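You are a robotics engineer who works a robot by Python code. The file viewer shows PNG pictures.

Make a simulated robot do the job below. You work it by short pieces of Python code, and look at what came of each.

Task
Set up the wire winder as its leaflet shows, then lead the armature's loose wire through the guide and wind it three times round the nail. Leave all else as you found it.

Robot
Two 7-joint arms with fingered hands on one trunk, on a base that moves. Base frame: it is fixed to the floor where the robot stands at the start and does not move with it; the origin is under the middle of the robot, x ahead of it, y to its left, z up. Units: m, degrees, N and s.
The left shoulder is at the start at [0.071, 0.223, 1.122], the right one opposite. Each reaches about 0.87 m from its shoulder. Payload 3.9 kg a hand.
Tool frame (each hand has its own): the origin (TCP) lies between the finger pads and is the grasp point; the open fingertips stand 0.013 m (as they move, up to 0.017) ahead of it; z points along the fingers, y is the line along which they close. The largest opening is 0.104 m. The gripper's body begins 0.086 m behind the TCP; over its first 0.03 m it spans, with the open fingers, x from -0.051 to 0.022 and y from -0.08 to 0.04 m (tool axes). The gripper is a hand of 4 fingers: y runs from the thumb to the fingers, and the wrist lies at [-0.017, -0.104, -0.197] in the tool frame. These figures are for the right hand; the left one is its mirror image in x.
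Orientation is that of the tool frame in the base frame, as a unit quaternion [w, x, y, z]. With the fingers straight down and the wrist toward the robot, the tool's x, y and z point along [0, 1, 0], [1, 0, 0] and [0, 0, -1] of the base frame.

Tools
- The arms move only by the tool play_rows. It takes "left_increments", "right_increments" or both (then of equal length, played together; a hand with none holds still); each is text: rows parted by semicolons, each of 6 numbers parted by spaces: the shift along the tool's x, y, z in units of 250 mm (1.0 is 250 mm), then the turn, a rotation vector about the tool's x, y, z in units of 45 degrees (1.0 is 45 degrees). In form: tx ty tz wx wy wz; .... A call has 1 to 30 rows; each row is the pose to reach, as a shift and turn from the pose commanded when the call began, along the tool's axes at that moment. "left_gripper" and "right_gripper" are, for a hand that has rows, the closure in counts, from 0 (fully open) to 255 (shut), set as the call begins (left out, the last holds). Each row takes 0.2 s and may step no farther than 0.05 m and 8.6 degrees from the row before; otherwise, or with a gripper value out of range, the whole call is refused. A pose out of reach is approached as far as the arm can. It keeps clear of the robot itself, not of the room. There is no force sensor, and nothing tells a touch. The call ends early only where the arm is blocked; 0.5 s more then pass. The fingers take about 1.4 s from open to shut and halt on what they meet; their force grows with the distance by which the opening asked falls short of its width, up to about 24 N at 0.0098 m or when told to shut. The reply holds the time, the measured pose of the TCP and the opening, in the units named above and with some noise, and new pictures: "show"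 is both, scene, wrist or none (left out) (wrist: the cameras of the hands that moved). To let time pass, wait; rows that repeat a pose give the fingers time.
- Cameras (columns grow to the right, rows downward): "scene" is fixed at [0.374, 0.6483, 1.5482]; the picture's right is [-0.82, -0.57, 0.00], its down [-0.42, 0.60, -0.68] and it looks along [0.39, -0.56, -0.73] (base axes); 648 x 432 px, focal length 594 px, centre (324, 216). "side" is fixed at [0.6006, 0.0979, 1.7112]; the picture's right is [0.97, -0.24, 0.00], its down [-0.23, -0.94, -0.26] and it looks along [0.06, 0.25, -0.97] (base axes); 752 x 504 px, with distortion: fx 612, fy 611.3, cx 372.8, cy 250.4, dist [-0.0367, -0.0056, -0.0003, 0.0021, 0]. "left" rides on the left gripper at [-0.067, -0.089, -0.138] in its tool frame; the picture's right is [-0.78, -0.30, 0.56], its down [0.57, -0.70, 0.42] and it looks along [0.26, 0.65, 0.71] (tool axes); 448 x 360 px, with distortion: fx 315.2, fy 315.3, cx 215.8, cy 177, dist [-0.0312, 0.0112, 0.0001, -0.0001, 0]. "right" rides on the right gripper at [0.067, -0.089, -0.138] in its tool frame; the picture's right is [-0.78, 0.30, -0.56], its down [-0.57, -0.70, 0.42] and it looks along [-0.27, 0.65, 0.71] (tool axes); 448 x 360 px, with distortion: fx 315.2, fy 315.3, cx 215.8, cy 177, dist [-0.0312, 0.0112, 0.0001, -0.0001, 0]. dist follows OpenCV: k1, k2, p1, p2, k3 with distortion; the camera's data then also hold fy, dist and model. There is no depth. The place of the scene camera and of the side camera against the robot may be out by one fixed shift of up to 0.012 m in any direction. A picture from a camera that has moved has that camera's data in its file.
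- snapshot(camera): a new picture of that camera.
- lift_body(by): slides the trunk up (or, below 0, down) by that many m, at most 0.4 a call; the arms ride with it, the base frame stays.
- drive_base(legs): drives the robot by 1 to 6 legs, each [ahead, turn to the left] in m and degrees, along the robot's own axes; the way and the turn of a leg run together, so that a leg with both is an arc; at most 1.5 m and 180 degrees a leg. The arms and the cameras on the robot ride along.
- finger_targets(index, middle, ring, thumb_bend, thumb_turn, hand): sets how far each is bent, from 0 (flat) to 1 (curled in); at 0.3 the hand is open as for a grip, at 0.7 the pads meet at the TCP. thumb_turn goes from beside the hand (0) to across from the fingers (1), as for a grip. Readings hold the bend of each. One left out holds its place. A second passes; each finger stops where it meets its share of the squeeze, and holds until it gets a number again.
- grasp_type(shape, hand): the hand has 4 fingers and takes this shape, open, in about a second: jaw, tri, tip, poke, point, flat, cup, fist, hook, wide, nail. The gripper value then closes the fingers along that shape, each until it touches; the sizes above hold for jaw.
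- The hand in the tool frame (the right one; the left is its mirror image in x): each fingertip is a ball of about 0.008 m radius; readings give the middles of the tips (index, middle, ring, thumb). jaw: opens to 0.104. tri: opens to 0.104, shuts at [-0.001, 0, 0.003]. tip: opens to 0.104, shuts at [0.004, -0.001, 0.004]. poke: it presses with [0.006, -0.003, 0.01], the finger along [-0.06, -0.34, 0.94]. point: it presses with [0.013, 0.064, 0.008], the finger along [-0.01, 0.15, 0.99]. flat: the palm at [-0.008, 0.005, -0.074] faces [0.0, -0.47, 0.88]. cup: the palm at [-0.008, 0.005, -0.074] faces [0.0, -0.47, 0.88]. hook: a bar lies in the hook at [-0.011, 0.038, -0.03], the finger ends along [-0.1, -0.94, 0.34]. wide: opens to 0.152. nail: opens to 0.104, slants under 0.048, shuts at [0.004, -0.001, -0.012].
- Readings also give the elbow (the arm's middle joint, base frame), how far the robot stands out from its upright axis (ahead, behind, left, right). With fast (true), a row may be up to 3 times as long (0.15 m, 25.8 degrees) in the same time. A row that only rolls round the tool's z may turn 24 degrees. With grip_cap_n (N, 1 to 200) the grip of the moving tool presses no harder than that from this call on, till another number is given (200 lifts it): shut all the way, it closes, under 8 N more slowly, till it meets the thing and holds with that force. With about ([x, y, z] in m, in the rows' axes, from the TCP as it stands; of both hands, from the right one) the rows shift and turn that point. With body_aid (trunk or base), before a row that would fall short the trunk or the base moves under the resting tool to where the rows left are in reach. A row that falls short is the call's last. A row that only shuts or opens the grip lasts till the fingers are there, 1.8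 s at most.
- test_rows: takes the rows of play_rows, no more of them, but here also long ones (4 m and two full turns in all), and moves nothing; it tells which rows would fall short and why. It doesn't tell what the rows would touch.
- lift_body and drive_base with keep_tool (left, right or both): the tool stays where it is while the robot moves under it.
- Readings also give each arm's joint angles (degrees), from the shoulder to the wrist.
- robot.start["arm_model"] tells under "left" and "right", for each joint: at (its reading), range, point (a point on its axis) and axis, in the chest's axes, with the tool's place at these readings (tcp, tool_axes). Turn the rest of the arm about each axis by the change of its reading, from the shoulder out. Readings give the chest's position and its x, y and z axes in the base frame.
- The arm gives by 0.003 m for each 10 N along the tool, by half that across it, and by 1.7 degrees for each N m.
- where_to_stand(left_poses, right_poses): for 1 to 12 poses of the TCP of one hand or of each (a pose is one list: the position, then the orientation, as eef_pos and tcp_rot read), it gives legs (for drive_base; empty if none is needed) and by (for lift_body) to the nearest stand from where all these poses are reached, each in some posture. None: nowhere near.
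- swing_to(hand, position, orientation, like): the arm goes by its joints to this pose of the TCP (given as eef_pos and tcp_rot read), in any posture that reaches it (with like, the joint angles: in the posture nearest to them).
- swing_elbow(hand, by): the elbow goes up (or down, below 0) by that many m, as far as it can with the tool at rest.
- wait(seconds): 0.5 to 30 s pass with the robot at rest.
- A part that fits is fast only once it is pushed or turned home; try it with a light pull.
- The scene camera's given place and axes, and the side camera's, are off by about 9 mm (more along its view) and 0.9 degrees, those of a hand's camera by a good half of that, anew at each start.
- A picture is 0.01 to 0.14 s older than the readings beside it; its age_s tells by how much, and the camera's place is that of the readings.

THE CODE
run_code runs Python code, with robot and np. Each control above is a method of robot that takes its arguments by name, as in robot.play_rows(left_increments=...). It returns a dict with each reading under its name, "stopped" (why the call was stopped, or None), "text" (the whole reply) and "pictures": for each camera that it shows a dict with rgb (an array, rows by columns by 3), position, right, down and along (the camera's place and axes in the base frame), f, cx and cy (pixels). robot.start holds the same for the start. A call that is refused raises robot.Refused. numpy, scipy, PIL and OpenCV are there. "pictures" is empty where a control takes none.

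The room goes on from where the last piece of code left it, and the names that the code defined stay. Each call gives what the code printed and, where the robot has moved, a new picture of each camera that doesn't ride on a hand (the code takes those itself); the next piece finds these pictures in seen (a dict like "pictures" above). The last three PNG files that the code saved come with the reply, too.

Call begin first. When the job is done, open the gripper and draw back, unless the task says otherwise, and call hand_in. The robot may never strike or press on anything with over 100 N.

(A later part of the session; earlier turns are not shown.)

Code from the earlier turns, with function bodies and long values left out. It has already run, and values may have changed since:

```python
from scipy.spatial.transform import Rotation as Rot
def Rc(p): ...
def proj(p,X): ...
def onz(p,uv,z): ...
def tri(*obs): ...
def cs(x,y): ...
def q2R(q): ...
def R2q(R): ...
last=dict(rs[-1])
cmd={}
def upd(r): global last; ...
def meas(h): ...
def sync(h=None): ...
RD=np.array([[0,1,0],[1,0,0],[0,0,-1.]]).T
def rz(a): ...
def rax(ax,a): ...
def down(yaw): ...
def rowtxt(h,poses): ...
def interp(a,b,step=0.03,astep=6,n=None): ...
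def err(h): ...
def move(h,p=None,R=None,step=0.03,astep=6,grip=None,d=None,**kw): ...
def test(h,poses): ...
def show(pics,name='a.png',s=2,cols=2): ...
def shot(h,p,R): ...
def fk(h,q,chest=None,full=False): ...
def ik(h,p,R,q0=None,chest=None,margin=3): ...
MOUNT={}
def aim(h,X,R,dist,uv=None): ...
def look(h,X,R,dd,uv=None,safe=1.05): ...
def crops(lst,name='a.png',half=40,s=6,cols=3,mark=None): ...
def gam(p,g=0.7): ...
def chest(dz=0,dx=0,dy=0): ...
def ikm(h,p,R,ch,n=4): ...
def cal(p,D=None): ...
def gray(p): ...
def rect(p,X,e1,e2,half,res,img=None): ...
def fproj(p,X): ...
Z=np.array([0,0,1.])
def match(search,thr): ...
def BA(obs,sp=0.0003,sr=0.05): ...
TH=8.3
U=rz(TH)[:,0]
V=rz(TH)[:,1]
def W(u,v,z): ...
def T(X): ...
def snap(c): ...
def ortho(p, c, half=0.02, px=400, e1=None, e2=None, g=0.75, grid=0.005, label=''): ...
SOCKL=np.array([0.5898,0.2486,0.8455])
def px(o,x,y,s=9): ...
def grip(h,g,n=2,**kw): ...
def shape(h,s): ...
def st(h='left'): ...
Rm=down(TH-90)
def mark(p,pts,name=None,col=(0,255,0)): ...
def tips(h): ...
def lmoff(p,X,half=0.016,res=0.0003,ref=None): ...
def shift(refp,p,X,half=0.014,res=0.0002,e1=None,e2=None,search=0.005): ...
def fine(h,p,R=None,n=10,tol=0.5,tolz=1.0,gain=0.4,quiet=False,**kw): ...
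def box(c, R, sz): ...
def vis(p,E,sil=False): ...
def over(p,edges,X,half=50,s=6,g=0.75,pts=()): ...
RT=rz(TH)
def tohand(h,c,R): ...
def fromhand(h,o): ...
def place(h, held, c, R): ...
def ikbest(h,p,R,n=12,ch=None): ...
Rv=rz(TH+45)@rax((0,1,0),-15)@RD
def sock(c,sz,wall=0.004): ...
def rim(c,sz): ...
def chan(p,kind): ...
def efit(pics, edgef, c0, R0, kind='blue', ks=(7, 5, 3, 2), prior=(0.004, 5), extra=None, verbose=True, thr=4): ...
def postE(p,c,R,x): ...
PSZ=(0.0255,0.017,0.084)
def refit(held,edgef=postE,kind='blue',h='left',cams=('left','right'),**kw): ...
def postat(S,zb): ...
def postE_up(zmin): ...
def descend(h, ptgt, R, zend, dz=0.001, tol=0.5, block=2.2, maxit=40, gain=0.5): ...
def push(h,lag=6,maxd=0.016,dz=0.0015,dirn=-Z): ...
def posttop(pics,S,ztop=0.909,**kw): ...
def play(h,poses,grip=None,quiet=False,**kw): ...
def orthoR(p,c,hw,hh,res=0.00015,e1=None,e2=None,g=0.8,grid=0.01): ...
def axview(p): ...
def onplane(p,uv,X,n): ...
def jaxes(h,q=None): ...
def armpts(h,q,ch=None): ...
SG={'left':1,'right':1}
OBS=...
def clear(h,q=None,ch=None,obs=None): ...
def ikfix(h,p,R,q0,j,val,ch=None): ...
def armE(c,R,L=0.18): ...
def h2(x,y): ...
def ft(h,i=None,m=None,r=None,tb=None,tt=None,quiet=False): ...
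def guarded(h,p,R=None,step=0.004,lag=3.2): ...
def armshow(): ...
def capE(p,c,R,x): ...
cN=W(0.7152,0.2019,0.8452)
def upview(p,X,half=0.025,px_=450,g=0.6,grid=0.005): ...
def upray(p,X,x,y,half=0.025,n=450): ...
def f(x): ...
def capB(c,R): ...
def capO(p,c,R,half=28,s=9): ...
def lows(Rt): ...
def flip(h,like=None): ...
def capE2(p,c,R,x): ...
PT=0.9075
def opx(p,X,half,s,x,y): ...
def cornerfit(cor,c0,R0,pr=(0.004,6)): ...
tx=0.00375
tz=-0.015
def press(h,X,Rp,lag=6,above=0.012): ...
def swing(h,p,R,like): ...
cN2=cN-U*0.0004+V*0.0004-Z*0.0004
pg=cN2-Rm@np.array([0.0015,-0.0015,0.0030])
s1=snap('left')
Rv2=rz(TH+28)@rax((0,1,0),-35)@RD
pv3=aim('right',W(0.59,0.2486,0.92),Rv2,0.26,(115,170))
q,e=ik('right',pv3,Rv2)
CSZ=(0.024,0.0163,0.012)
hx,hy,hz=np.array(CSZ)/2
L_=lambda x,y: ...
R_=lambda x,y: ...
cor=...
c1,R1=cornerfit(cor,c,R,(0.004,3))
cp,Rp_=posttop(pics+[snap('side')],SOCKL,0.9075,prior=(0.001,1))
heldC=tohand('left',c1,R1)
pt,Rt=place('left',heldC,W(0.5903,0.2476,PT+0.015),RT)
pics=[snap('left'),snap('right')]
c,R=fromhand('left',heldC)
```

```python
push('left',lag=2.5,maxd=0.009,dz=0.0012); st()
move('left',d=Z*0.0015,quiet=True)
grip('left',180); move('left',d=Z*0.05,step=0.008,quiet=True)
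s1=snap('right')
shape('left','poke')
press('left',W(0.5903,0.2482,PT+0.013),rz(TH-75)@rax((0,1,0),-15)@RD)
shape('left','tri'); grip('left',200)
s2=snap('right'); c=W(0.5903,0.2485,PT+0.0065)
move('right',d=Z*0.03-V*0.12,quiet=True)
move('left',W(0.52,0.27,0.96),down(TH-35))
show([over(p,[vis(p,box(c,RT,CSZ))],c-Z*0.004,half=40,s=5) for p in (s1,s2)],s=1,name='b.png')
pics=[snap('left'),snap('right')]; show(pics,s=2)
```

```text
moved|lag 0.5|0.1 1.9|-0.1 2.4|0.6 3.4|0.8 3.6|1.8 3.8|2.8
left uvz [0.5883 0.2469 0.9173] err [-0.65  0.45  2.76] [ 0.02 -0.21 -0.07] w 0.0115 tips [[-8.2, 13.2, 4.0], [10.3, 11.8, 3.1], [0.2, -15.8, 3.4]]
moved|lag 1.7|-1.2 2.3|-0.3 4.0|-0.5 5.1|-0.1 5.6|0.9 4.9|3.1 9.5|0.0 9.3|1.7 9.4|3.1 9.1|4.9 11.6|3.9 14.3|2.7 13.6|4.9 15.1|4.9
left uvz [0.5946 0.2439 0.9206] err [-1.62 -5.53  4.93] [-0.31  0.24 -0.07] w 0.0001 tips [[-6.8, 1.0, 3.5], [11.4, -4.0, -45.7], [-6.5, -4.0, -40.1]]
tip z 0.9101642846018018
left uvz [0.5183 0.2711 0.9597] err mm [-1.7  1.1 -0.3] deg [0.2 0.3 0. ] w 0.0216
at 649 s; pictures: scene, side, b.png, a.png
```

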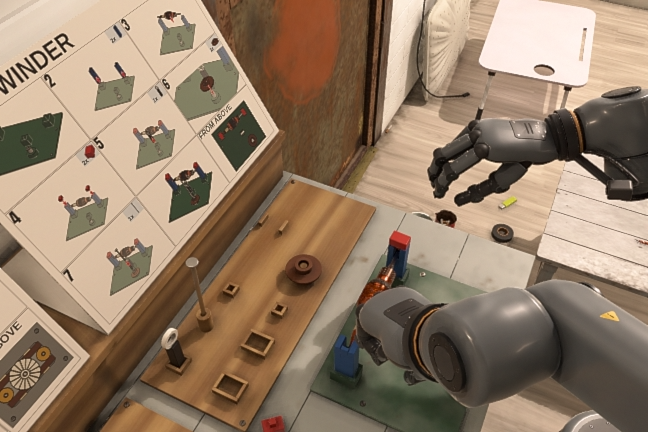

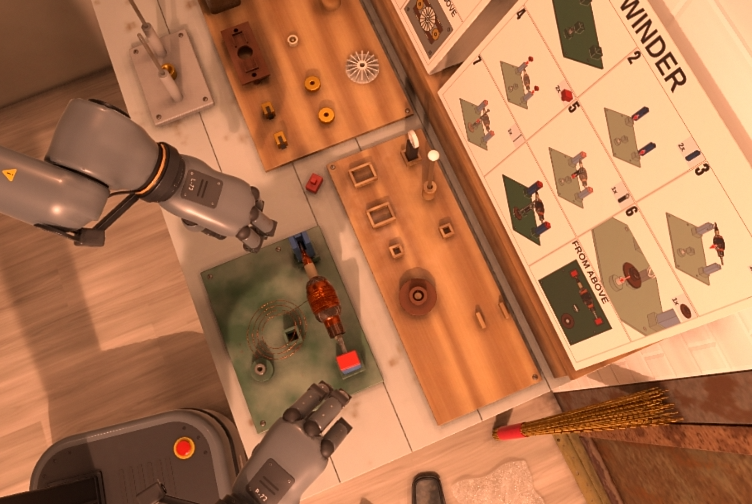

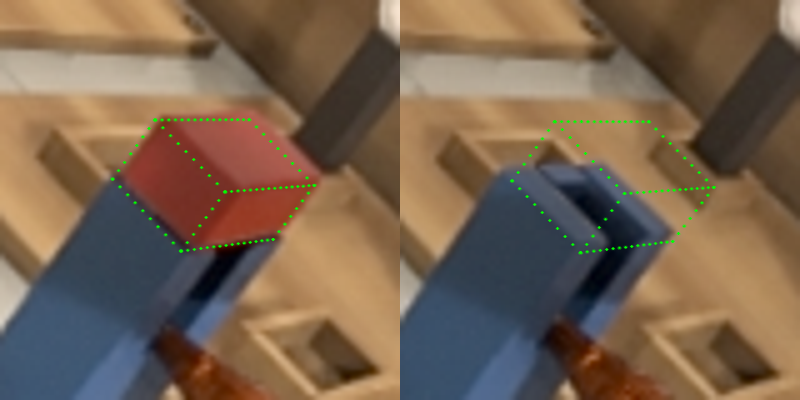

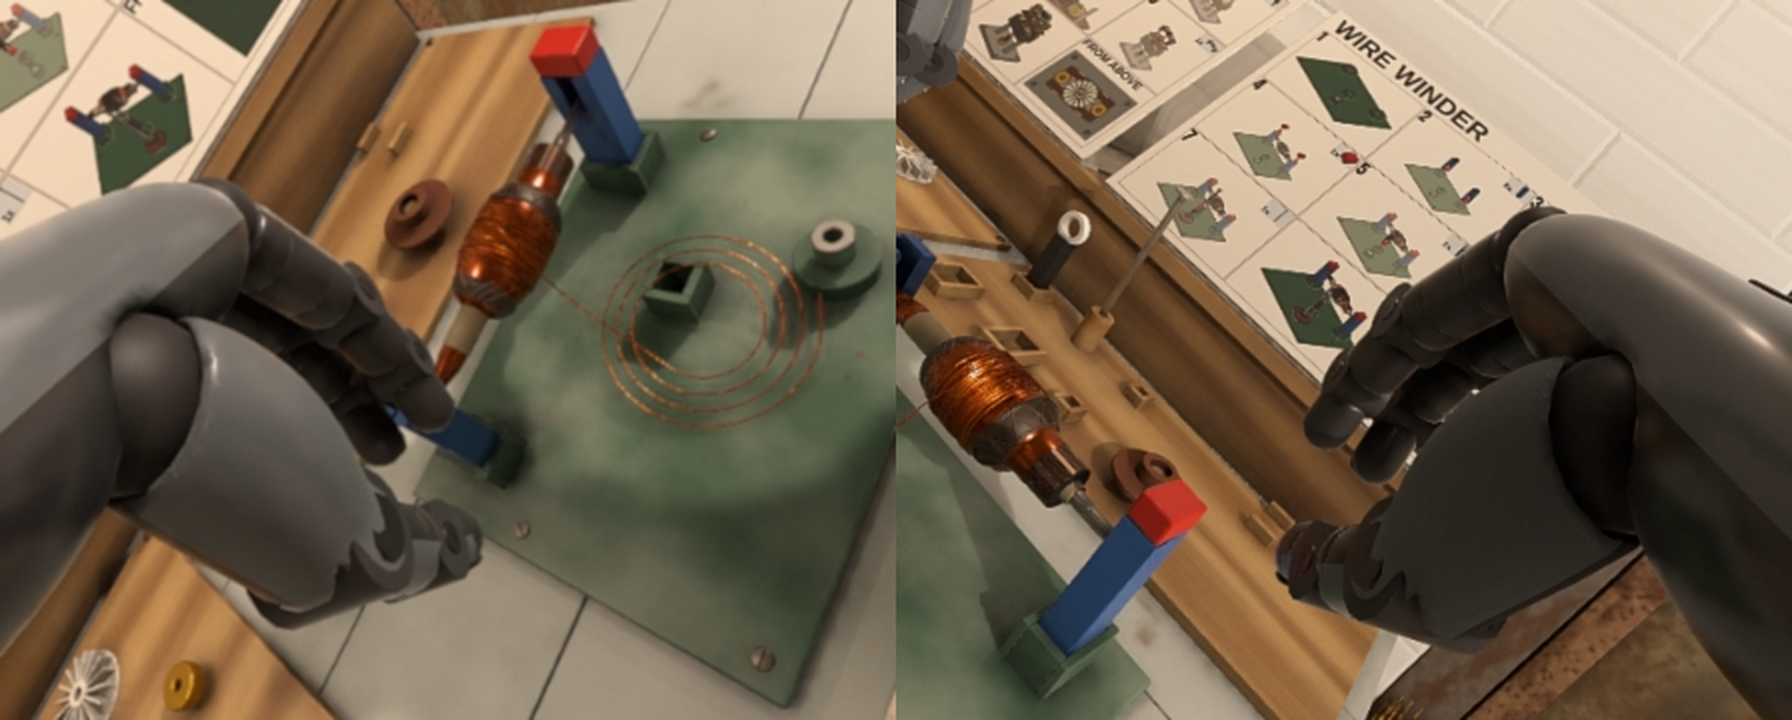

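```python
sD=snap('side'); sS=snap('scene'); X,e=tri((sD,(314,183)),(sS,(274,424))); print(T(X),e)
Rl=down(TH-10); pl=aim('left',X,Rl,0.23,(310,170)); print(T(pl))
move('left',W(0.55,0.33,1.0),Rl,quiet=True); move('left',pl,Rl); s=snap('left')
move('left',pl+Z*0.02-U*0.03-V*0.06,down(TH+30)); s2=snap('left')
show([upview(p,X,0.03,400,0.8,0.01) for p in (s,s2,sS)]+[ortho(sD,X,0.03,400,grid=0.01)],s=1,cols=4)
```

```text
[0.6412 0.3492 0.83  ] [0.4, 0.4]
[0.6151 0.4164 0.8842]
left uvz [0.6147 0.415  0.8843] err mm [-0.4 -1.4  0.1] deg [-0.   0.3 -0.1] w 0.0216
left uvz [0.5839 0.3563 0.9062] err mm [-1.3 -0.1  2. ] deg [0.2 0.  0.1] w 0.0216
view dir [ 0.5527 -0.0707 -0.8304] view dir [ 0.4037  0.3822 -0.8312] view dir [ 0.2462 -0.3178 -0.9156]
at 654 s; pictures: scene, side, a.png
```

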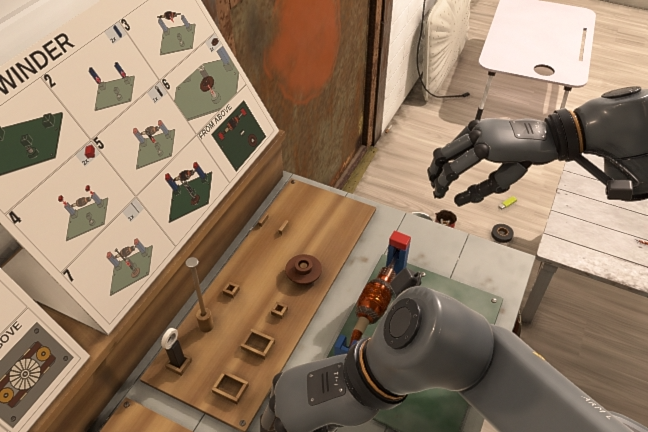

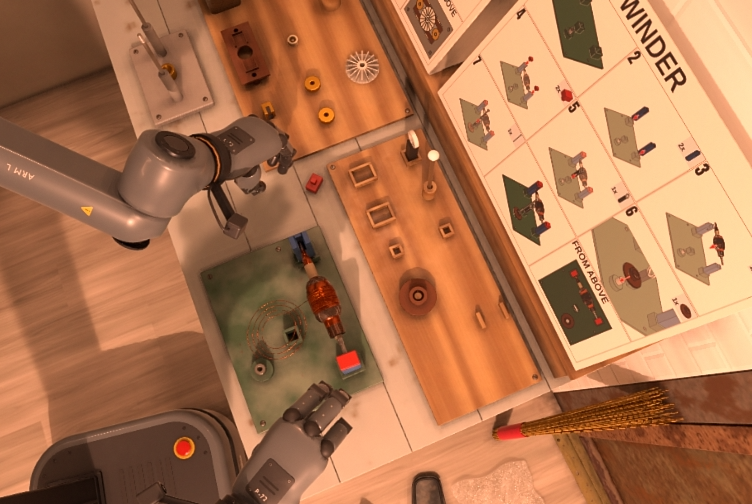

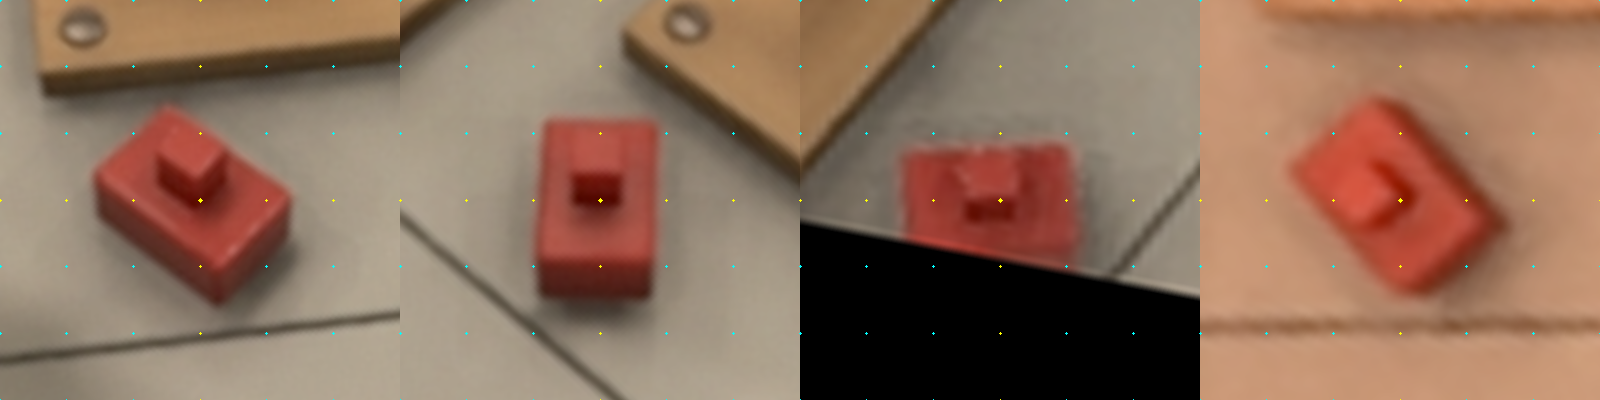

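```python
TG=dict(sz=(0.0074,0.0074,0.008),off=0)
Rup=rz(TH+42)@rax((0,1,0),180)
cU,RU,_=efit([s,s2,sD],capE2,W(0.6412,0.350,0.826),Rup,'red',ks=(4,3,2),prior=(0.002,2)); print(T(cU),T(RU.T))
move('left',d=Z*0.05,quiet=True); shape('left','tip')
for g in (170,200,235): print(g,*grip('left',g)); 
print(last['left_bend'])
OBS4=[OBS[0],((0.577,0.239,0.82),(0.603,0.258,0.921)),OBS[4],((0.425,-0.07,0.7),(1.0,1.0,0.826)),((0.44,0.53,0.82),(0.55,0.72,1.0)),((0.58,0.40,0.82),(0.85,0.9,0.86)),((0.78,0.25,0.82),(0.81,0.35,0.976)),OBS[3]]
def tilt(yaw,a): return down(TH+yaw)@rax((0,1,0),a)   # a>0: wrist toward tool -x
for nm,p,R in [('grasp1',W(0.641,0.35,0.83),tilt(-48,50)),('rel1',W(0.56,0.34,0.835),tilt(-90,-40)),('rel1b',W(0.56,0.34,0.835),tilt(-60,-40)),('grasp2',W(0.56,0.34,0.835),tilt(-90,50)),('grasp2b',W(0.56,0.34,0.835),tilt(-60,50)),('place',W(0.59,0.2486,0.915),tilt(-90,-40))]:
    print(nm,'wrist',T(p+R@np.array([0.017,-0.104,-0.197])))
    for m,q in ikbest('left',p,R,n=6)[:5]: print('   ',round(m),q,round(clear('left',q,obs=OBS4),3))
```

```text
fit n 152 med px 0.46 out 0.26 d [-0.1  0.1  3. ] tilt uvz [  63.7 -167.7   -4.2] extra []
[0.6411 0.3501 0.829 ] [[-0.7478 -0.6638 -0.0074]
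 [-0.6634  0.7468  0.0476]
 [-0.026   0.0405 -0.9988]]
170 0.0343 [[-0.0082  0.0232  0.0041]
 [ 0.0108 -0.0043 -0.0459]
 [ 0.0299 -0.0068 -0.0539]
 [ 0.     -0.0262  0.0017]]
200 0.0214 [[-0.0078  0.0182  0.0038]
 [ 0.0105 -0.0036 -0.0455]
 [ 0.0299 -0.0068 -0.0539]
 [ 0.0004 -0.0199  0.0029]]
235 0.0068 [[-0.0079  0.0099  0.004 ]
 [ 0.0114 -0.0043 -0.0458]
 [ 0.0299 -0.0068 -0.0539]
 [ 0.0003 -0.0118  0.0027]]
[0.68, 0.93, 0.95, 0.67, 1.0]
grasp1 wrist [0.4674 0.3336 0.9697]
    38 [  4.  79. -37. 106.  -8. -28.  29.] 0.017
    36 [ -6.  60. -17. 108.   6. -34.  -5.] 0.016
    35 [ -6.  35.  -2. 109.  14. -43. -39.] 0.013
    34 [ -3.  19.   7. 110.  15. -49. -57.] 0.015
    23 [  -6.   48.    7.  100. -141.   37.  127.] 0.016
rel1 wrist [0.6997 0.444  0.975 ]
rel1b wrist [0.6289 0.4999 0.975 ]
    23 [ 53.  66. -94.  35. -14.  92. 102.] -0.029
    21 [ 48.  64. -77.  32. -27.  94. 105.] -0.027
    18 [ 44.  61. -61.  29. -39.  97. 107.] -0.027
    14 [  34.   57.  -18.   51.  110. -101.  -47.] 0.021
    12 [  34.   55.  -14.   52.  107. -103.  -46.] 0.03
grasp2 wrist [0.42   0.444  0.9747]
    47 [-19.  49.  13.  94. -74.  51.  46.] 0.015
    46 [-20.  53.  10.  94. -69.  47.  45.] 0.017
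    34 [-19.  99. -26. 110.  28.  21. -21.] 0.024
    31 [  1. 105. -49. 113.  44.  23. -34.] 0.022
    29 [ -19.   43.   19.  115.   86.  -56. -108.] 0.022
grasp2b wrist [0.3868 0.3601 0.9747]
    33 [  8. 104. -54. 111. -62. -19.  93.] 0.031
    32 [ 19. 105. -66. 112. -63. -20.  95.] 0.033
    22 [-28.  62.  -5. 122.  15. -24. -20.] 0.032
    20 [-27.  53.  -1. 124.  24. -29. -36.] 0.033
    20 [-26.  51.  -0. 124.  26. -31. -39.] 0.033
place wrist [0.7297 0.3526 1.055 ]
    3 [  73.   48.  -73.   31.  137. -112.  -66.] 0.034
    3 [  73.   48.  -73.   31.  137. -112.  -66.] 0.034
    3 [  73.   48.  -73.   31.  137. -112.  -66.] 0.034
at 661 s; pictures: scene, side
```

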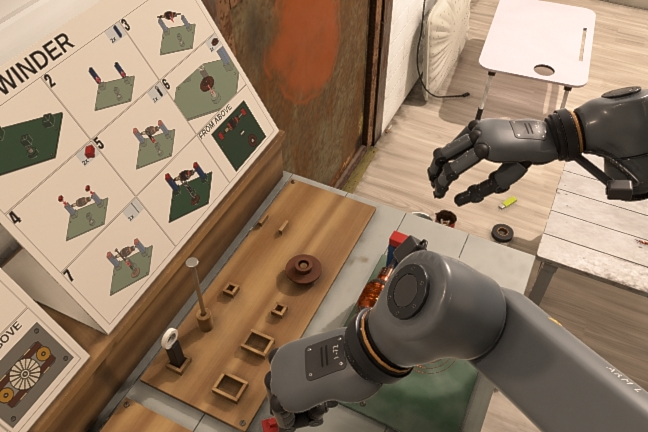

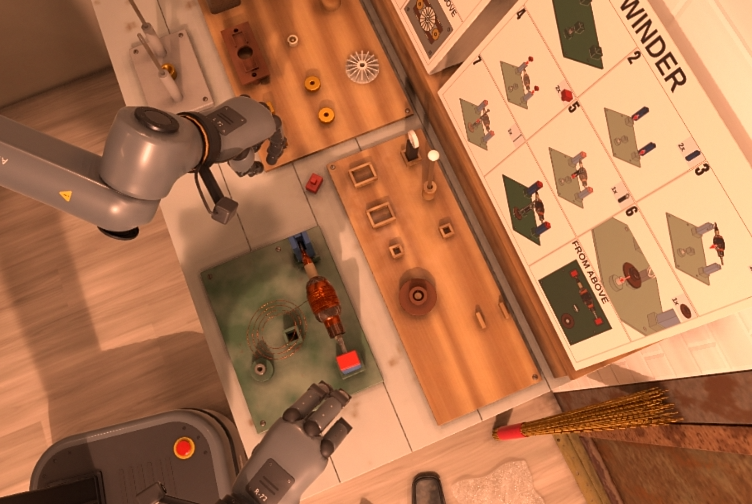

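```python
PIN={'left':(np.array([-0.004,-0.0008,0.0035]),rz(16)),'right':(np.array([0.004,-0.0008,0.0035]),rz(-16))}
def pinch(h,X,Rp):
    Rt=Rp@PIN[h][1].T; return np.array(X)-Rt@PIN[h][0],Rt
a=onz(s,upray(s,X,168,105,0.03,400),0.832);b=onz(s,upray(s,X,218,270,0.03,400),0.832);c_=onz(s,upray(s,X,93,178,0.03,400),0.832);d_=onz(s,upray(s,X,292,193,0.03,400),0.832)
print(T((a+b+c_+d_)/4),np.degrees(np.arctan2(*T(a+c_-b-d_)[[1,0]])))
cU=(a+b+c_+d_)/4-Z*0.006; RU=rz(TH+42)@rax((0,1,0),180)
g1=pinch('left',cU+Z*0.003,tilt(-48,47)); r1=pinch('left',W(0.50,-0.012,0.832),tilt(0,-43))
g2=pinch('right',W(0.50,-0.012,0.832),tilt(0,43)); p2=pinch('right',W(0.59,0.2486,0.914),tilt(90,-47))
for nm,h,(p,R) in [('g1','left',g1),('r1','left',r1),('g2','right',g2),('p2','right',p2)]:
    print(nm,'wrist',T(p+R@np.array([0.017*SG[h],-0.104,-0.197])))
    for m,q in ikbest(h,p,R,n=7)[:5]: print('   ',round(m),q,round(clear(h,q,obs=OBS4),3))
print(last['left_joint angles'],last['right_joint angles'])
```

```text
[0.6428 0.3502 0.832 ] 41.567032929494374
g1 wrist [0.4593 0.3263 0.9597]
    40 [ 16.  86. -55. 104. -26. -34.  70.] 0.01
    39 [ -3.  69. -27. 105. -16. -32.  39.] 0.01
    39 [ -3.  69. -27. 105. -16. -32.  39.] 0.01
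    38 [ -7.  59. -18. 106. -10. -33.  22.] 0.01
    36 [ -7.  34.  -3. 108.   1. -37. -15.] 0.014
r1 wrist [0.395  0.1187 0.9843]
    21 [  23.   61.  -41.  120. -143.   48.  -82.] 0.079
    21 [  25.   62.  -43.  120. -143.   48.  -80.] 0.079
    19 [  45.   70.  -64.  121. -145.   42.  -62.] 0.081
    19 [-11.  -4. -21. 125.   3. -72.  53.] 0.077
    17 [ -5.  20. -29. 127.  10. -66.  75.] 0.08
g2 wrist [ 0.395  -0.1427  0.9843]
    29 [  42.   48.  -56.  107. -135.   45.  -91.] 0.093
    28 [  66.   53.  -82.  108. -136.   35.  -69.] 0.086
    28 [  4.   5. -34. 115.  12. -70.  59.] 0.086
    27 [ 11.  19. -41. 117.  17. -65.  73.] 0.091
    26 [ 18.  30. -49. 118.  20. -59.  86.] 0.087
p2 wrist [0.4377 0.1436 1.0447]
    25 [ 78.   2. -89.  75.   8. -40.  34.] 0.092
    25 [ 75.   2. -86.  75.   7. -40.  30.] 0.094
    22 [ 67.  -1. -78.  74.   5. -42.  18.] 0.095
    22 [ 66.  -1. -77.  74.   5. -42.  18.] 0.095
    20 [ 63.  -3. -74.  74.   4. -43.  13.] 0.097
[45.7, 107.0, -61.1, 125.9, 55.2, -61.1, 88.8] [40.1, 33.1, -59.9, 120.9, -3.9, -54.6, 58.5]
at 661 s; pictures: none, as the robot has not moved
```

```python
move('right',W(0.42,-0.25,1.03),down(TH+10),quiet=True)
grip('left',180)
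move('left',g1[0]+Z*0.13,g1[1]); print(last['left_joint angles'],clear('left',obs=OBS4))
move('left',g1[0]+Z*0.06,g1[1],step=0.015); print(last['left_joint angles'],clear('left',obs=OBS4))
q,e=ik('left',*g1); print(q.round(0),e,clear('left',q,obs=OBS4),sorted([round(c[2]-r,3) for c,r in armpts('left',q)])[:4])
fine('left',g1[0]+Z*0.025,g1[1],step=0.01,tol=0.7,n=4)
s=snap('left'); show([over(s,[vis(s,b) for b in capB(cU,RU)],cU,half=70,s=4,pts=tips('left'))],s=1)
```

```text
!! stopped None ['right hand out of reach, approached as far as the arm can: row 10 (row 10: joint 4, 6 at its end (1 is at the shoulder); short by 0.008 m and 1.0 degrees)'] err [ 9.0101 31.6518 -3.5   ] [ 2.1783 -3.8373  1.8372]
left uvz [0.6423 0.3491 0.964 ] err mm [-0.4 -1.4 -0.4] deg [0.2 0.2 0.2] w 0.0281
[34.9, 106.3, -64.9, 119.5, -5.2, -32.4, 63.2] 0.09990064572265686
left uvz [0.6415 0.3498 0.8945] err mm [-1.2 -0.8  0.1] deg [0.  0.3 0.1] w 0.0281
[34.5, 98.2, -71.9, 112.4, -18.9, -33.9, 72.6] 0.0700719195126073
[ 30.  90. -72. 104. -29. -35.  79.] 0.00014703214266647313 0.010224405968616537 [np.float64(0.836), np.float64(0.869), np.float64(0.872), np.float64(0.882)]
left uvz [0.6427 0.3522 0.8589] off [-0.   1.6 -0.5] [ 0.21 -0.21  0.18] w 0.0281 it 3
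at 672 s; pictures: scene, side, a.png
```

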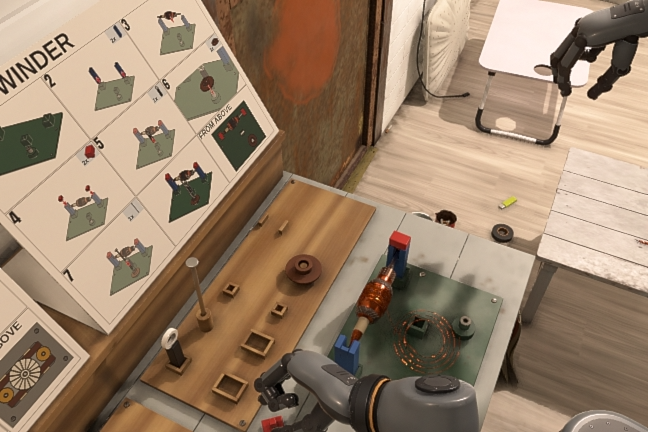

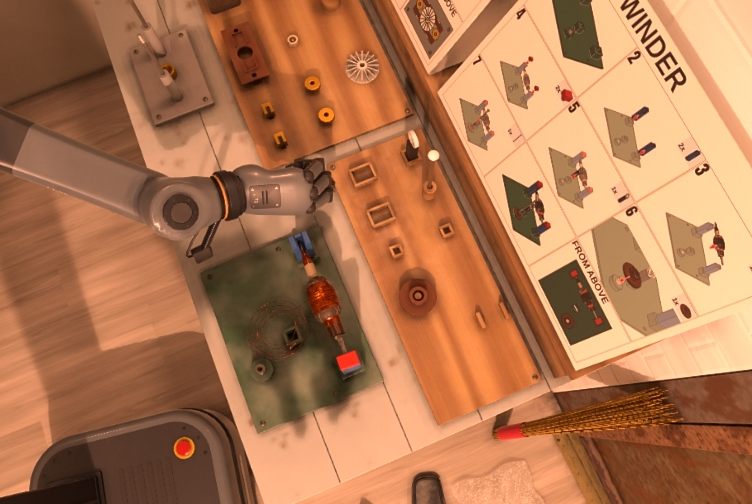

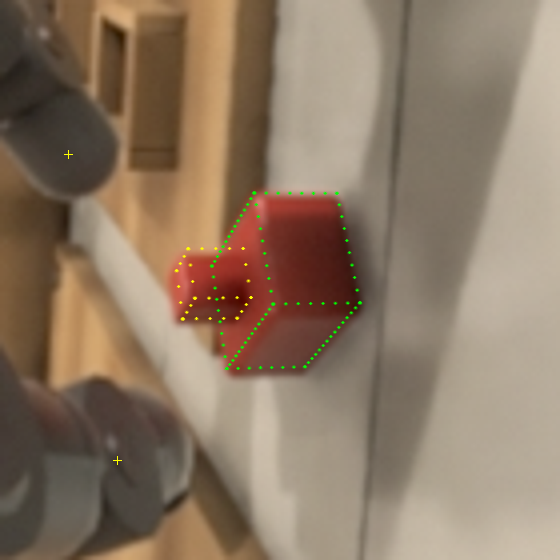

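```python
cU=cU+V*0.0007; g1=pinch('left',cU+Z*0.0032,tilt(-48,47))
grip('left',190)
guarded('left',*g1,step=0.003); fine('left',*g1,tol=0.6,n=6); st()
grip('left',255,grip_cap_n=4); st(); grip('left',255,grip_cap_n=10); st()
heldC=tohand('left',cU,RU); s1=snap('left')
move('left',d=Z*0.03,step=0.005); st(); s2=snap('left'); c,R=fromhand('left',heldC)
show([capO(s1,cU,RU,45,6),capO(s2,c,R,45,6)],s=1)
```

```text
left uvz [0.6426 0.3512 0.8361] off [-0.1 -0.1  1.5] [ 0.   -0.24 -0.24] w 0.026 it 5
left uvz [0.6426 0.3512 0.8361] err [-1.93  0.47  4.27] [ 0.37  0.01 -0.02] w 0.026 tips [[-8.7, 20.9, 4.1], [11.4, -4.3, -45.8], [1.3, -22.1, 2.5]]
left uvz [0.6439 0.3499 0.8347] err [-0.71 -0.82  2.87] [ 0.12 -0.22 -0.16] w 0.0125 tips [[-7.8, 13.3, 3.6], [11.2, -2.4, -51.2], [0.9, -16.2, 2.8]]
left uvz [0.6438 0.3497 0.8349] err [-0.73 -1.02  3.07] [ 0.07 -0.36 -0.22] w 0.0093 tips [[-7.9, 11.8, 5.6], [11.7, -2.0, -57.5], [2.8, -15.3, 2.4]]
left uvz [0.6421 0.351  0.8616] err mm [-2.5  0.2 -0.2] deg [ 0.1  0.1 -0.2] w 0.0092
left uvz [0.6421 0.351  0.8616] err [-2.47  0.24 -0.23] [ 0.12  0.06 -0.15] w 0.0092 tips [[-7.9, 11.8, 5.6], [10.6, -1.1, -55.2], [2.4, -16.5, 3.2]]
at 684 s; pictures: scene, side, a.png
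```

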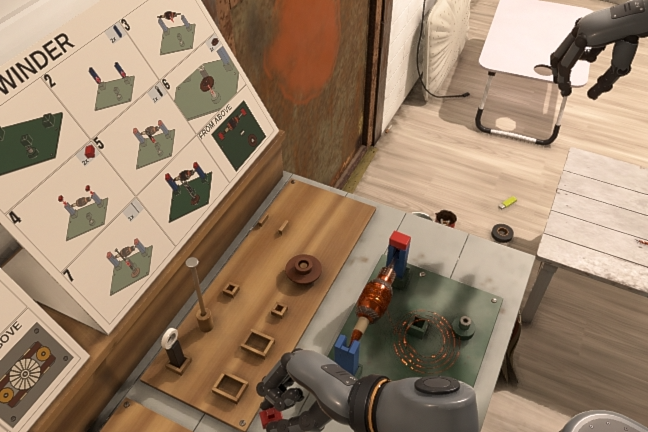

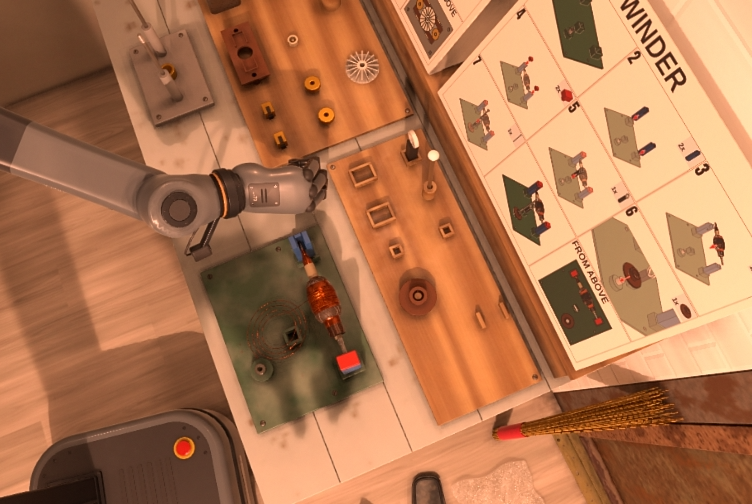

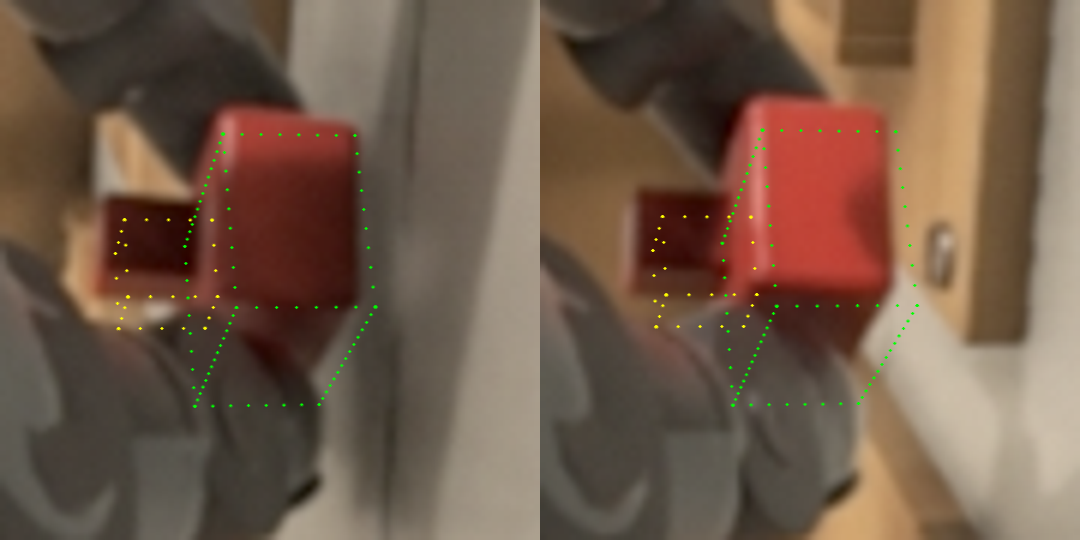

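```python
tx=0.0037;tz=-0.014
L_=lambda x,y:opx(s2,c,45,6,x-540,y)
cor=[((hx,-hy,-hz),s2,L_(757,95)),((hx,-hy,hz),s2,L_(888,105)),((hx,hy,hz),s2,L_(892,290)),((hx,hy,-hz),s2,L_(760,285)),((-hx,hy,hz),s2,L_(860,355)),((tx,-tx,tz),s2,L_(637,193)),((tx,tx,tz),s2,L_(637,280))]
c1,R1=cornerfit(cor,c,R,(0.002,8)); print(np.degrees(Rot.from_matrix(R.T@R1).as_rotvec()))
heldC=tohand('left',c1,R1)
Rend=tilt(0,-43)@tilt(-48,47).T@RU; print(T(Rend.T))
pt,Rt=place('left',heldC,W(0.50,-0.012,0.832),Rend); print(T(pt),T(Rt.T),lows(Rt))
print('ring PIP',(pt+Rt@np.array([0.033,0.01,-0.04]))[2])
move('left',d=Z*0.13,quiet=True)
move('left',W(0.56,0.20,1.03),down(TH-20),quiet=True); print(last['left_joint angles'])
move('left',pt+Z*0.16,Rt); print(last['left_joint angles'],clear('left',obs=OBS4))
move('left',pt+Z*0.04,Rt,step=0.015); print(last['left_joint angles'],clear('left',obs=OBS4))
s=snap('left'); sS=snap('scene'); c,R=fromhand('left',heldC); show([capO(s,c,R,45,6),capO(sS,c,R,30,9)],s=1)
```

```text
res [-1.7  1.8 -0.7 -0.1  1.4 -0.3 -0.5  1.1 -0.5  0.6  2.2 -0.8  2.6 -1.7] d [-0.7 -3.4  1. ] tilt [  53.4 -167.7    1.8]
[-0.061   3.8621  6.7689]
[[ 0. -0.  1.]
 [-1. -0.  0.]
 [-0. -1. -0.]]
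[ 0.4992 -0.004   0.8298] [[-0.3514  0.7439 -0.5685]
 [ 0.9332  0.2293 -0.2768]
 [-0.0756 -0.6277 -0.7747]] ([np.float64(-9.8), np.float64(14.2)], [np.float64(-1.5), np.float64(5.9)], [np.float64(-12.1), np.float64(28.0), np.float64(24.8), np.float64(-8.3)])
ring PIP 0.8392988966227466
[55.5, 105.2, -51.9, 133.9, 78.9, -52.1, 43.8]
left uvz [ 0.4988 -0.0039  0.991 ] err mm [-0.5  0.   1.2] deg [0.2 0.3 0.2] w 0.0125
[55.2, 79.2, -59.6, 142.6, 52.4, -61.4, 124.2] 0.16933555852051219
left uvz [ 0.4982 -0.004   0.8692] err mm [-1.  -0.  -0.6] deg [ 0.2  0.  -0.1] w 0.0125
[42.3, 70.8, -69.9, 134.1, 28.3, -54.2, 127.2] 0.1180126762897086
at 692 s; pictures: scene, side, a.png
```

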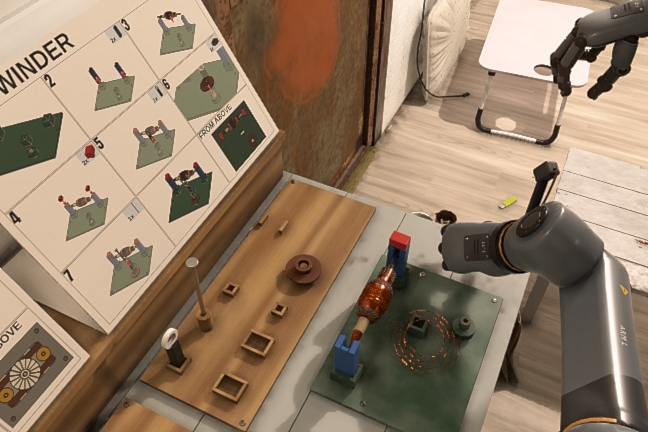

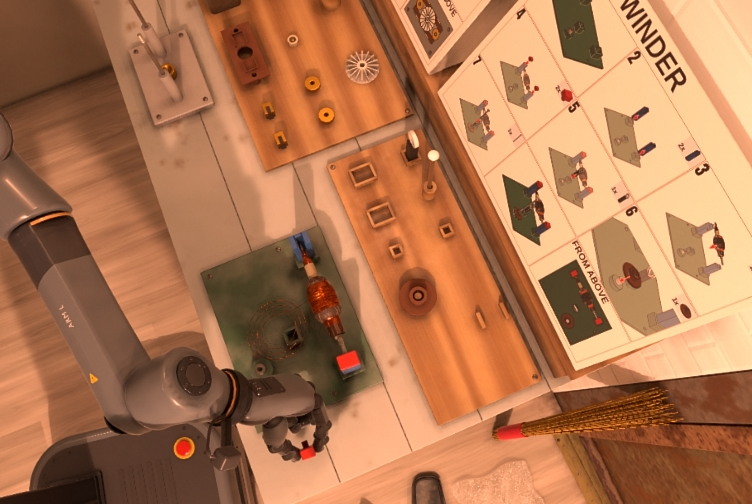

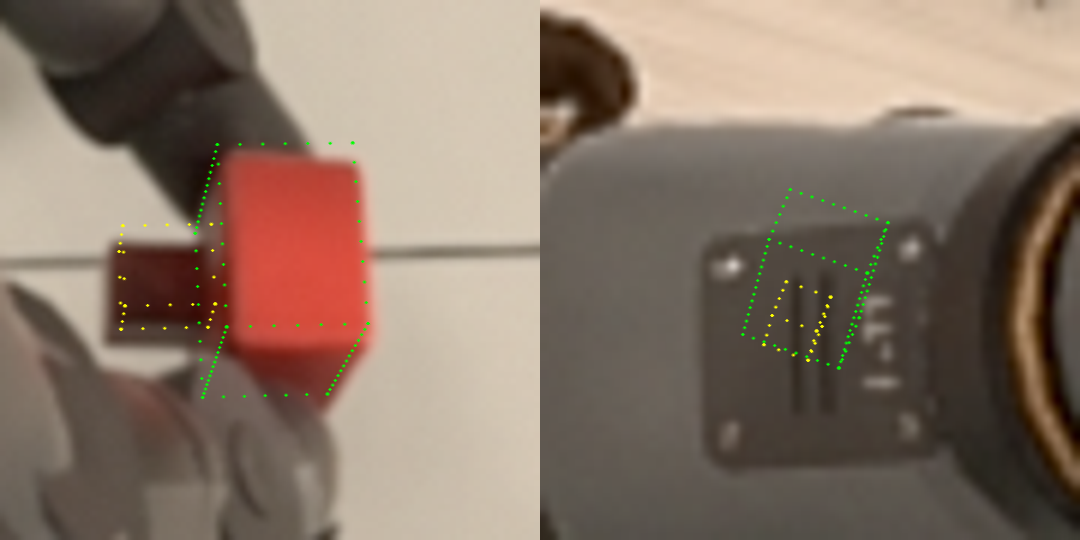

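```python
import inspect
print(lows(Rt)); print(T(pt), T(cmd['left'][0]))
move('left',pt+Z*0.010,Rt,step=0.01)
ok=descend('left',pt,Rt,pt[2]-0.003,dz=0.001,tol=1.0,block=1.6)
st('left')
pl=snap('left'); pr=snap('right'); ps=snap('scene')
c,R=fromhand('left',heldC); print(T(c))
show([capO(pl,c,R),capO(ps,c,R,half=21,s=12)],s=1)
```

```text
([np.float64(-9.8), np.float64(14.2)], [np.float64(-1.5), np.float64(5.9)], [np.float64(-10.8), np.float64(28.5), np.float64(23.8), np.float64(-8.3)])
[ 0.4992 -0.004   0.8298] [ 0.4992 -0.004   0.8698]
left uvz [ 0.499  -0.0016  0.8403] err mm [-0.2  2.3  0.5] deg [ 0.2  0.  -0.1] w 0.0125
blocked 13.5(-0.2,2.3|0.5) 13.1(-0.4,-0.1|0.1) 11.4(-0.5,-0.1|-0.6) 10.3(-1.0,-0.7|-0.7) 10.6(-0.8,-0.7|-0.4) 10.5(-0.1,0.8|-0.5) 10.0(0.7,-0.8|-0.0) 10.3(-0.8,0.2|0.3) 8.1(-0.9,-0.6|-0.9) 9.3(0.6,-0.2|0.3) 7.9(-0.6,0.4|-0.1) 5.6(0.9,0.5|-1.4) 5.5(0.9,0.5|-1.5) 5.9(0.6,0.9|-1.1) 5.9(0.5,0.9|-1.1) 6.6(-1.2,-0.8|-0.4) 6.5(-1.3,-0.9|-0.5) 7.0(-0.9,0.5|-0.0) 7.1(-0.7,0.6|0.1) 7.0(-0.7,0.7|1.0) 6.0(-0.5,1.2|1.0) 5.8(-0.3,0.9|0.8) 6.1(-0.4,0.9|2.1)
left uvz [ 0.4988 -0.003   0.8329] err [-1.85  2.34  2.06] [ 0.19 -0.17  0.16] w 0.0093 tips [[-8.2, 11.3, 5.2], [11.1, -1.8, -57.3], [1.7, -15.8, 2.3]]
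[ 0.4996 -0.0111  0.835 ]
at 704 s; pictures: scene, side, a.png
```

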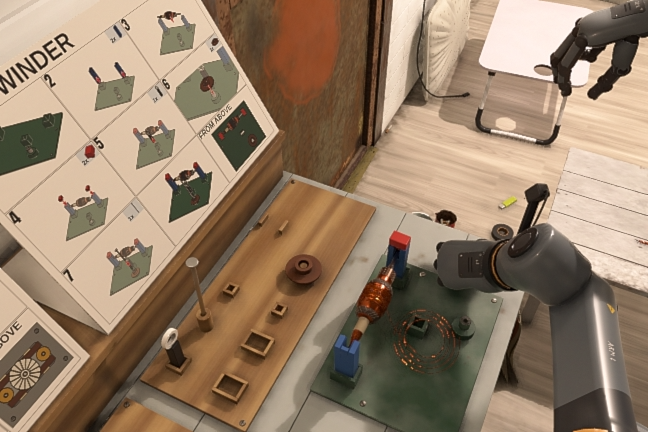

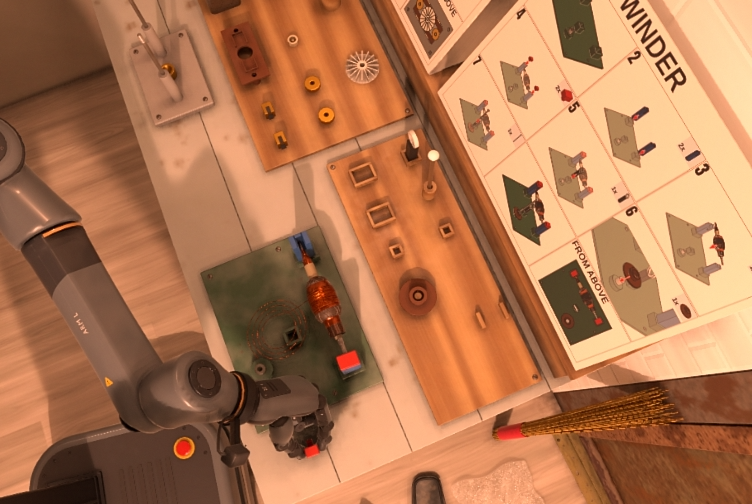

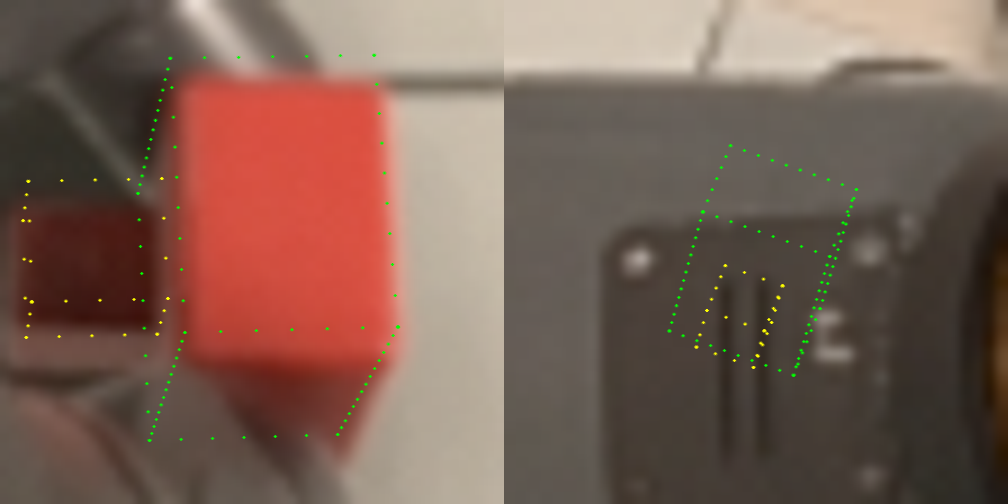

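```python
move('left',d=Z*0.001,quiet=True)
for g in (215,205,195,180):
    print(g,grip('left',g,grip_cap_n=5)[0])
st('left')
pl=snap('left'); 
c,R=fromhand('left',heldC)
show([capO(pl,c,R,half=42,s=6)],s=1)
```

```text
215 0.0177
205 0.0211
195 0.0263
180 0.0313
left uvz [ 0.4973 -0.0049  0.8346] err [-3.34  0.44  2.76] [ 0.15 -0.27 -0.13] w 0.0313 tips [[-9.5, 21.9, 4.2], [11.2, -3.7, -45.8], [0.2, -23.9, 2.8]]
at 708 s; pictures: scene, side, a.png
```

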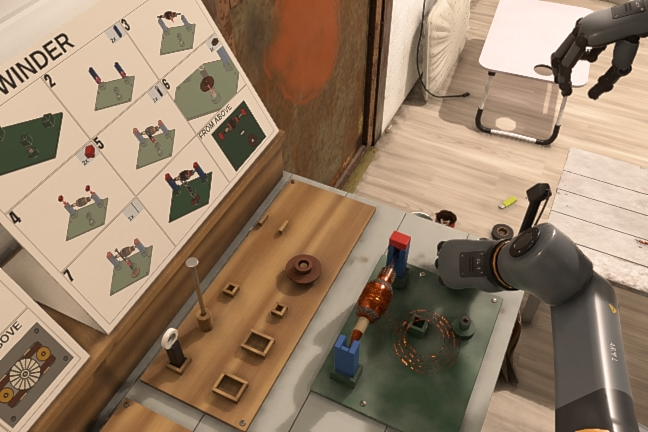

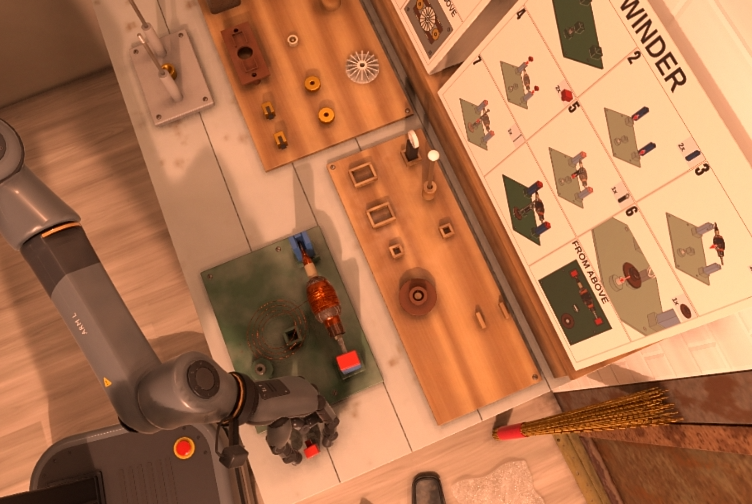

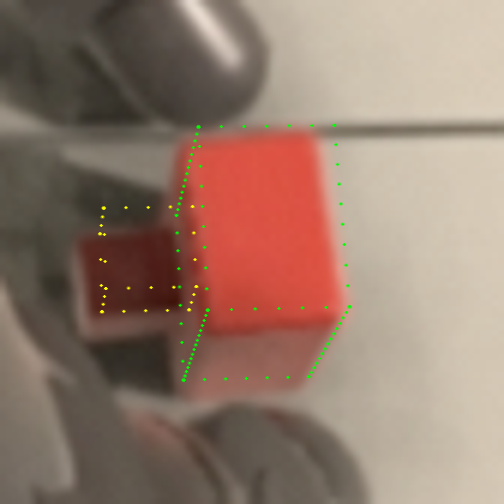

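```python
move('left',d=Z*0.006,step=0.003,quiet=True); grip('left',160)
move('left',d=Z*0.035,step=0.008)
pl1=snap('left')
move('left',d=Z*0.10,step=0.02)
pl2=snap('left'); psd=snap('side'); psc=snap('scene')
capR0=R.copy(); capc0=W(0.499,-0.010,0.832)
print(np.round(RT.T@capR0,2))
show([capO(p,capc0,capR0,half=25,s=8) for p in (pl1,pl2,psd,psc)],s=1)
```

```text
left uvz [ 0.4992 -0.0034  0.8733] err mm [-1.4  2.   0.5] deg [0.1 0.1 0.2] w 0.0387
left uvz [ 0.4989 -0.0055  0.9717] err mm [-1.7 -0.1 -1.1] deg [0.1 0.1 0.2] w 0.0387
[[-0. -1. -0.]
 [-0.  0. -1.]
 [ 1. -0. -0.]]
at 713 s; pictures: scene, side, a.png
```

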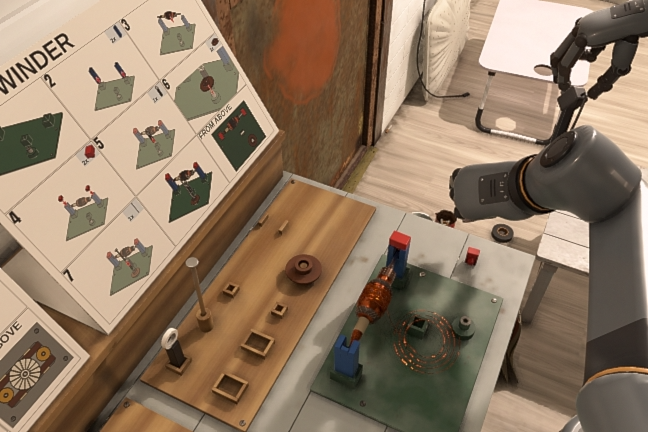

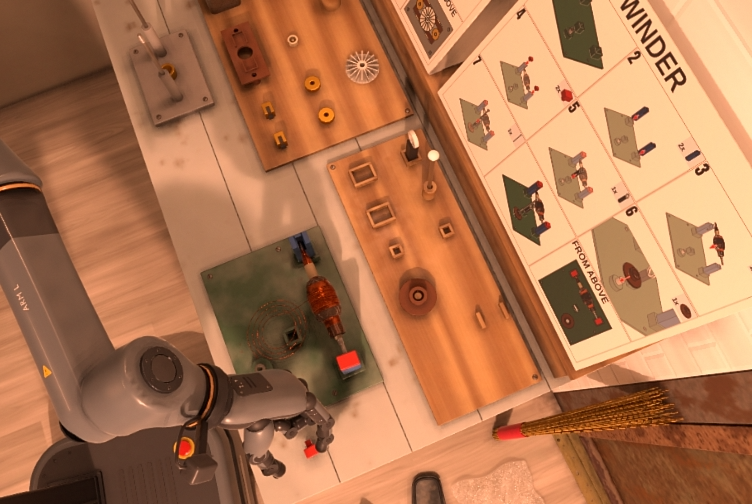

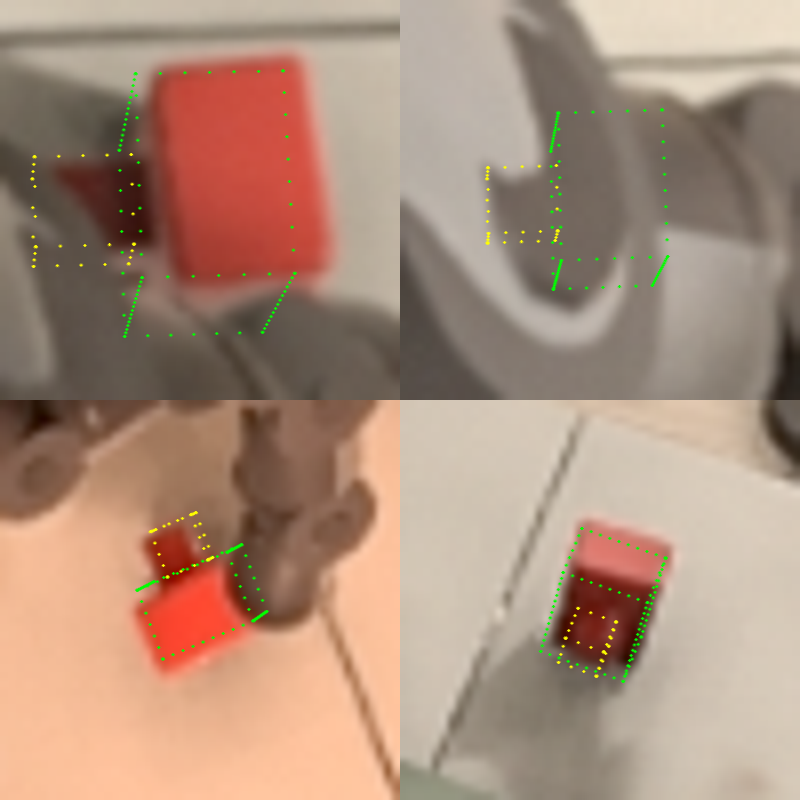

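```python
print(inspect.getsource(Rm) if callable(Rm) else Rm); 
print(np.round(RT.T@Rv,2),np.round(RT.T@Rv2,2))
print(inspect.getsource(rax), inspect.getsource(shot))
print(PIN)
print(last['left_joint angles'],last['right_joint angles'])
print(T(meas('right')[0]),np.round(RT.T@meas('right')[1],2))
```

```text
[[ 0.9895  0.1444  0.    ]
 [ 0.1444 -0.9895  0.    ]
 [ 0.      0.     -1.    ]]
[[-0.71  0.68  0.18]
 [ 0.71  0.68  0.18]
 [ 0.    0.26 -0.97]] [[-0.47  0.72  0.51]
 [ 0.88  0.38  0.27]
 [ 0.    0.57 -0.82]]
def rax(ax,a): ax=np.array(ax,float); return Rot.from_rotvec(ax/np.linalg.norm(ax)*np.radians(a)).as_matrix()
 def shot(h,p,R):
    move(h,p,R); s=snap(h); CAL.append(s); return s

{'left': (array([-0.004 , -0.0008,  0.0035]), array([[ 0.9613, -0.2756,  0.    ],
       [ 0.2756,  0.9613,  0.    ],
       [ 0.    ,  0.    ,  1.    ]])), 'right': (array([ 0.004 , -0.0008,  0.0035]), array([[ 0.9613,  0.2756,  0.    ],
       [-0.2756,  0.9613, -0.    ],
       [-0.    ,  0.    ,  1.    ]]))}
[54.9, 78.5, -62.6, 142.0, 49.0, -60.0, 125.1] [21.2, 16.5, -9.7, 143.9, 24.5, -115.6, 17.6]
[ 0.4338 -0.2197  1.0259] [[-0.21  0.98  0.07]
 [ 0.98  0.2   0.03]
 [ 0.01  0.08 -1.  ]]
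at 713 s; pictures: none, as the robot has not moved
```

```python
def YP(yaw,pitch,roll=0): return down(TH+yaw)@rax((1,0,0),-pitch)@rax((0,1,0),roll)
Ro=YP(-50,35); po=aim('left',capc0,Ro,0.30); print(T(po))
q,e=ik('left',po,Ro); print(q.round(0),e,clear('left',q,obs=OBS4))
po2=po.copy(); 
test('left',interp(cmd['left'],(po,Ro),0.03,6))
```

```text
[0.4684 0.1236 0.8922]
[-26.  71. -13. 126. -33.   9.  83.] 0.017221688081829174 0.09736143159146751
left hand would fall short: row 12 (row 12: joint 7 at its end (1 is at the shoulder); short by 0.01 m and 5.0 degrees; another posture of the arm reaches the last pose; with body_aid the robot looks for a place from which the rows are in reach)
left fingertips at the last pose, as now bent (base frame): [[0.456, 0.168, 0.904], [0.43, 0.218, 0.928], [0.437, 0.237, 0.933], [0.429, 0.205, 0.874]]
at 713 s; pictures: scene, side
```

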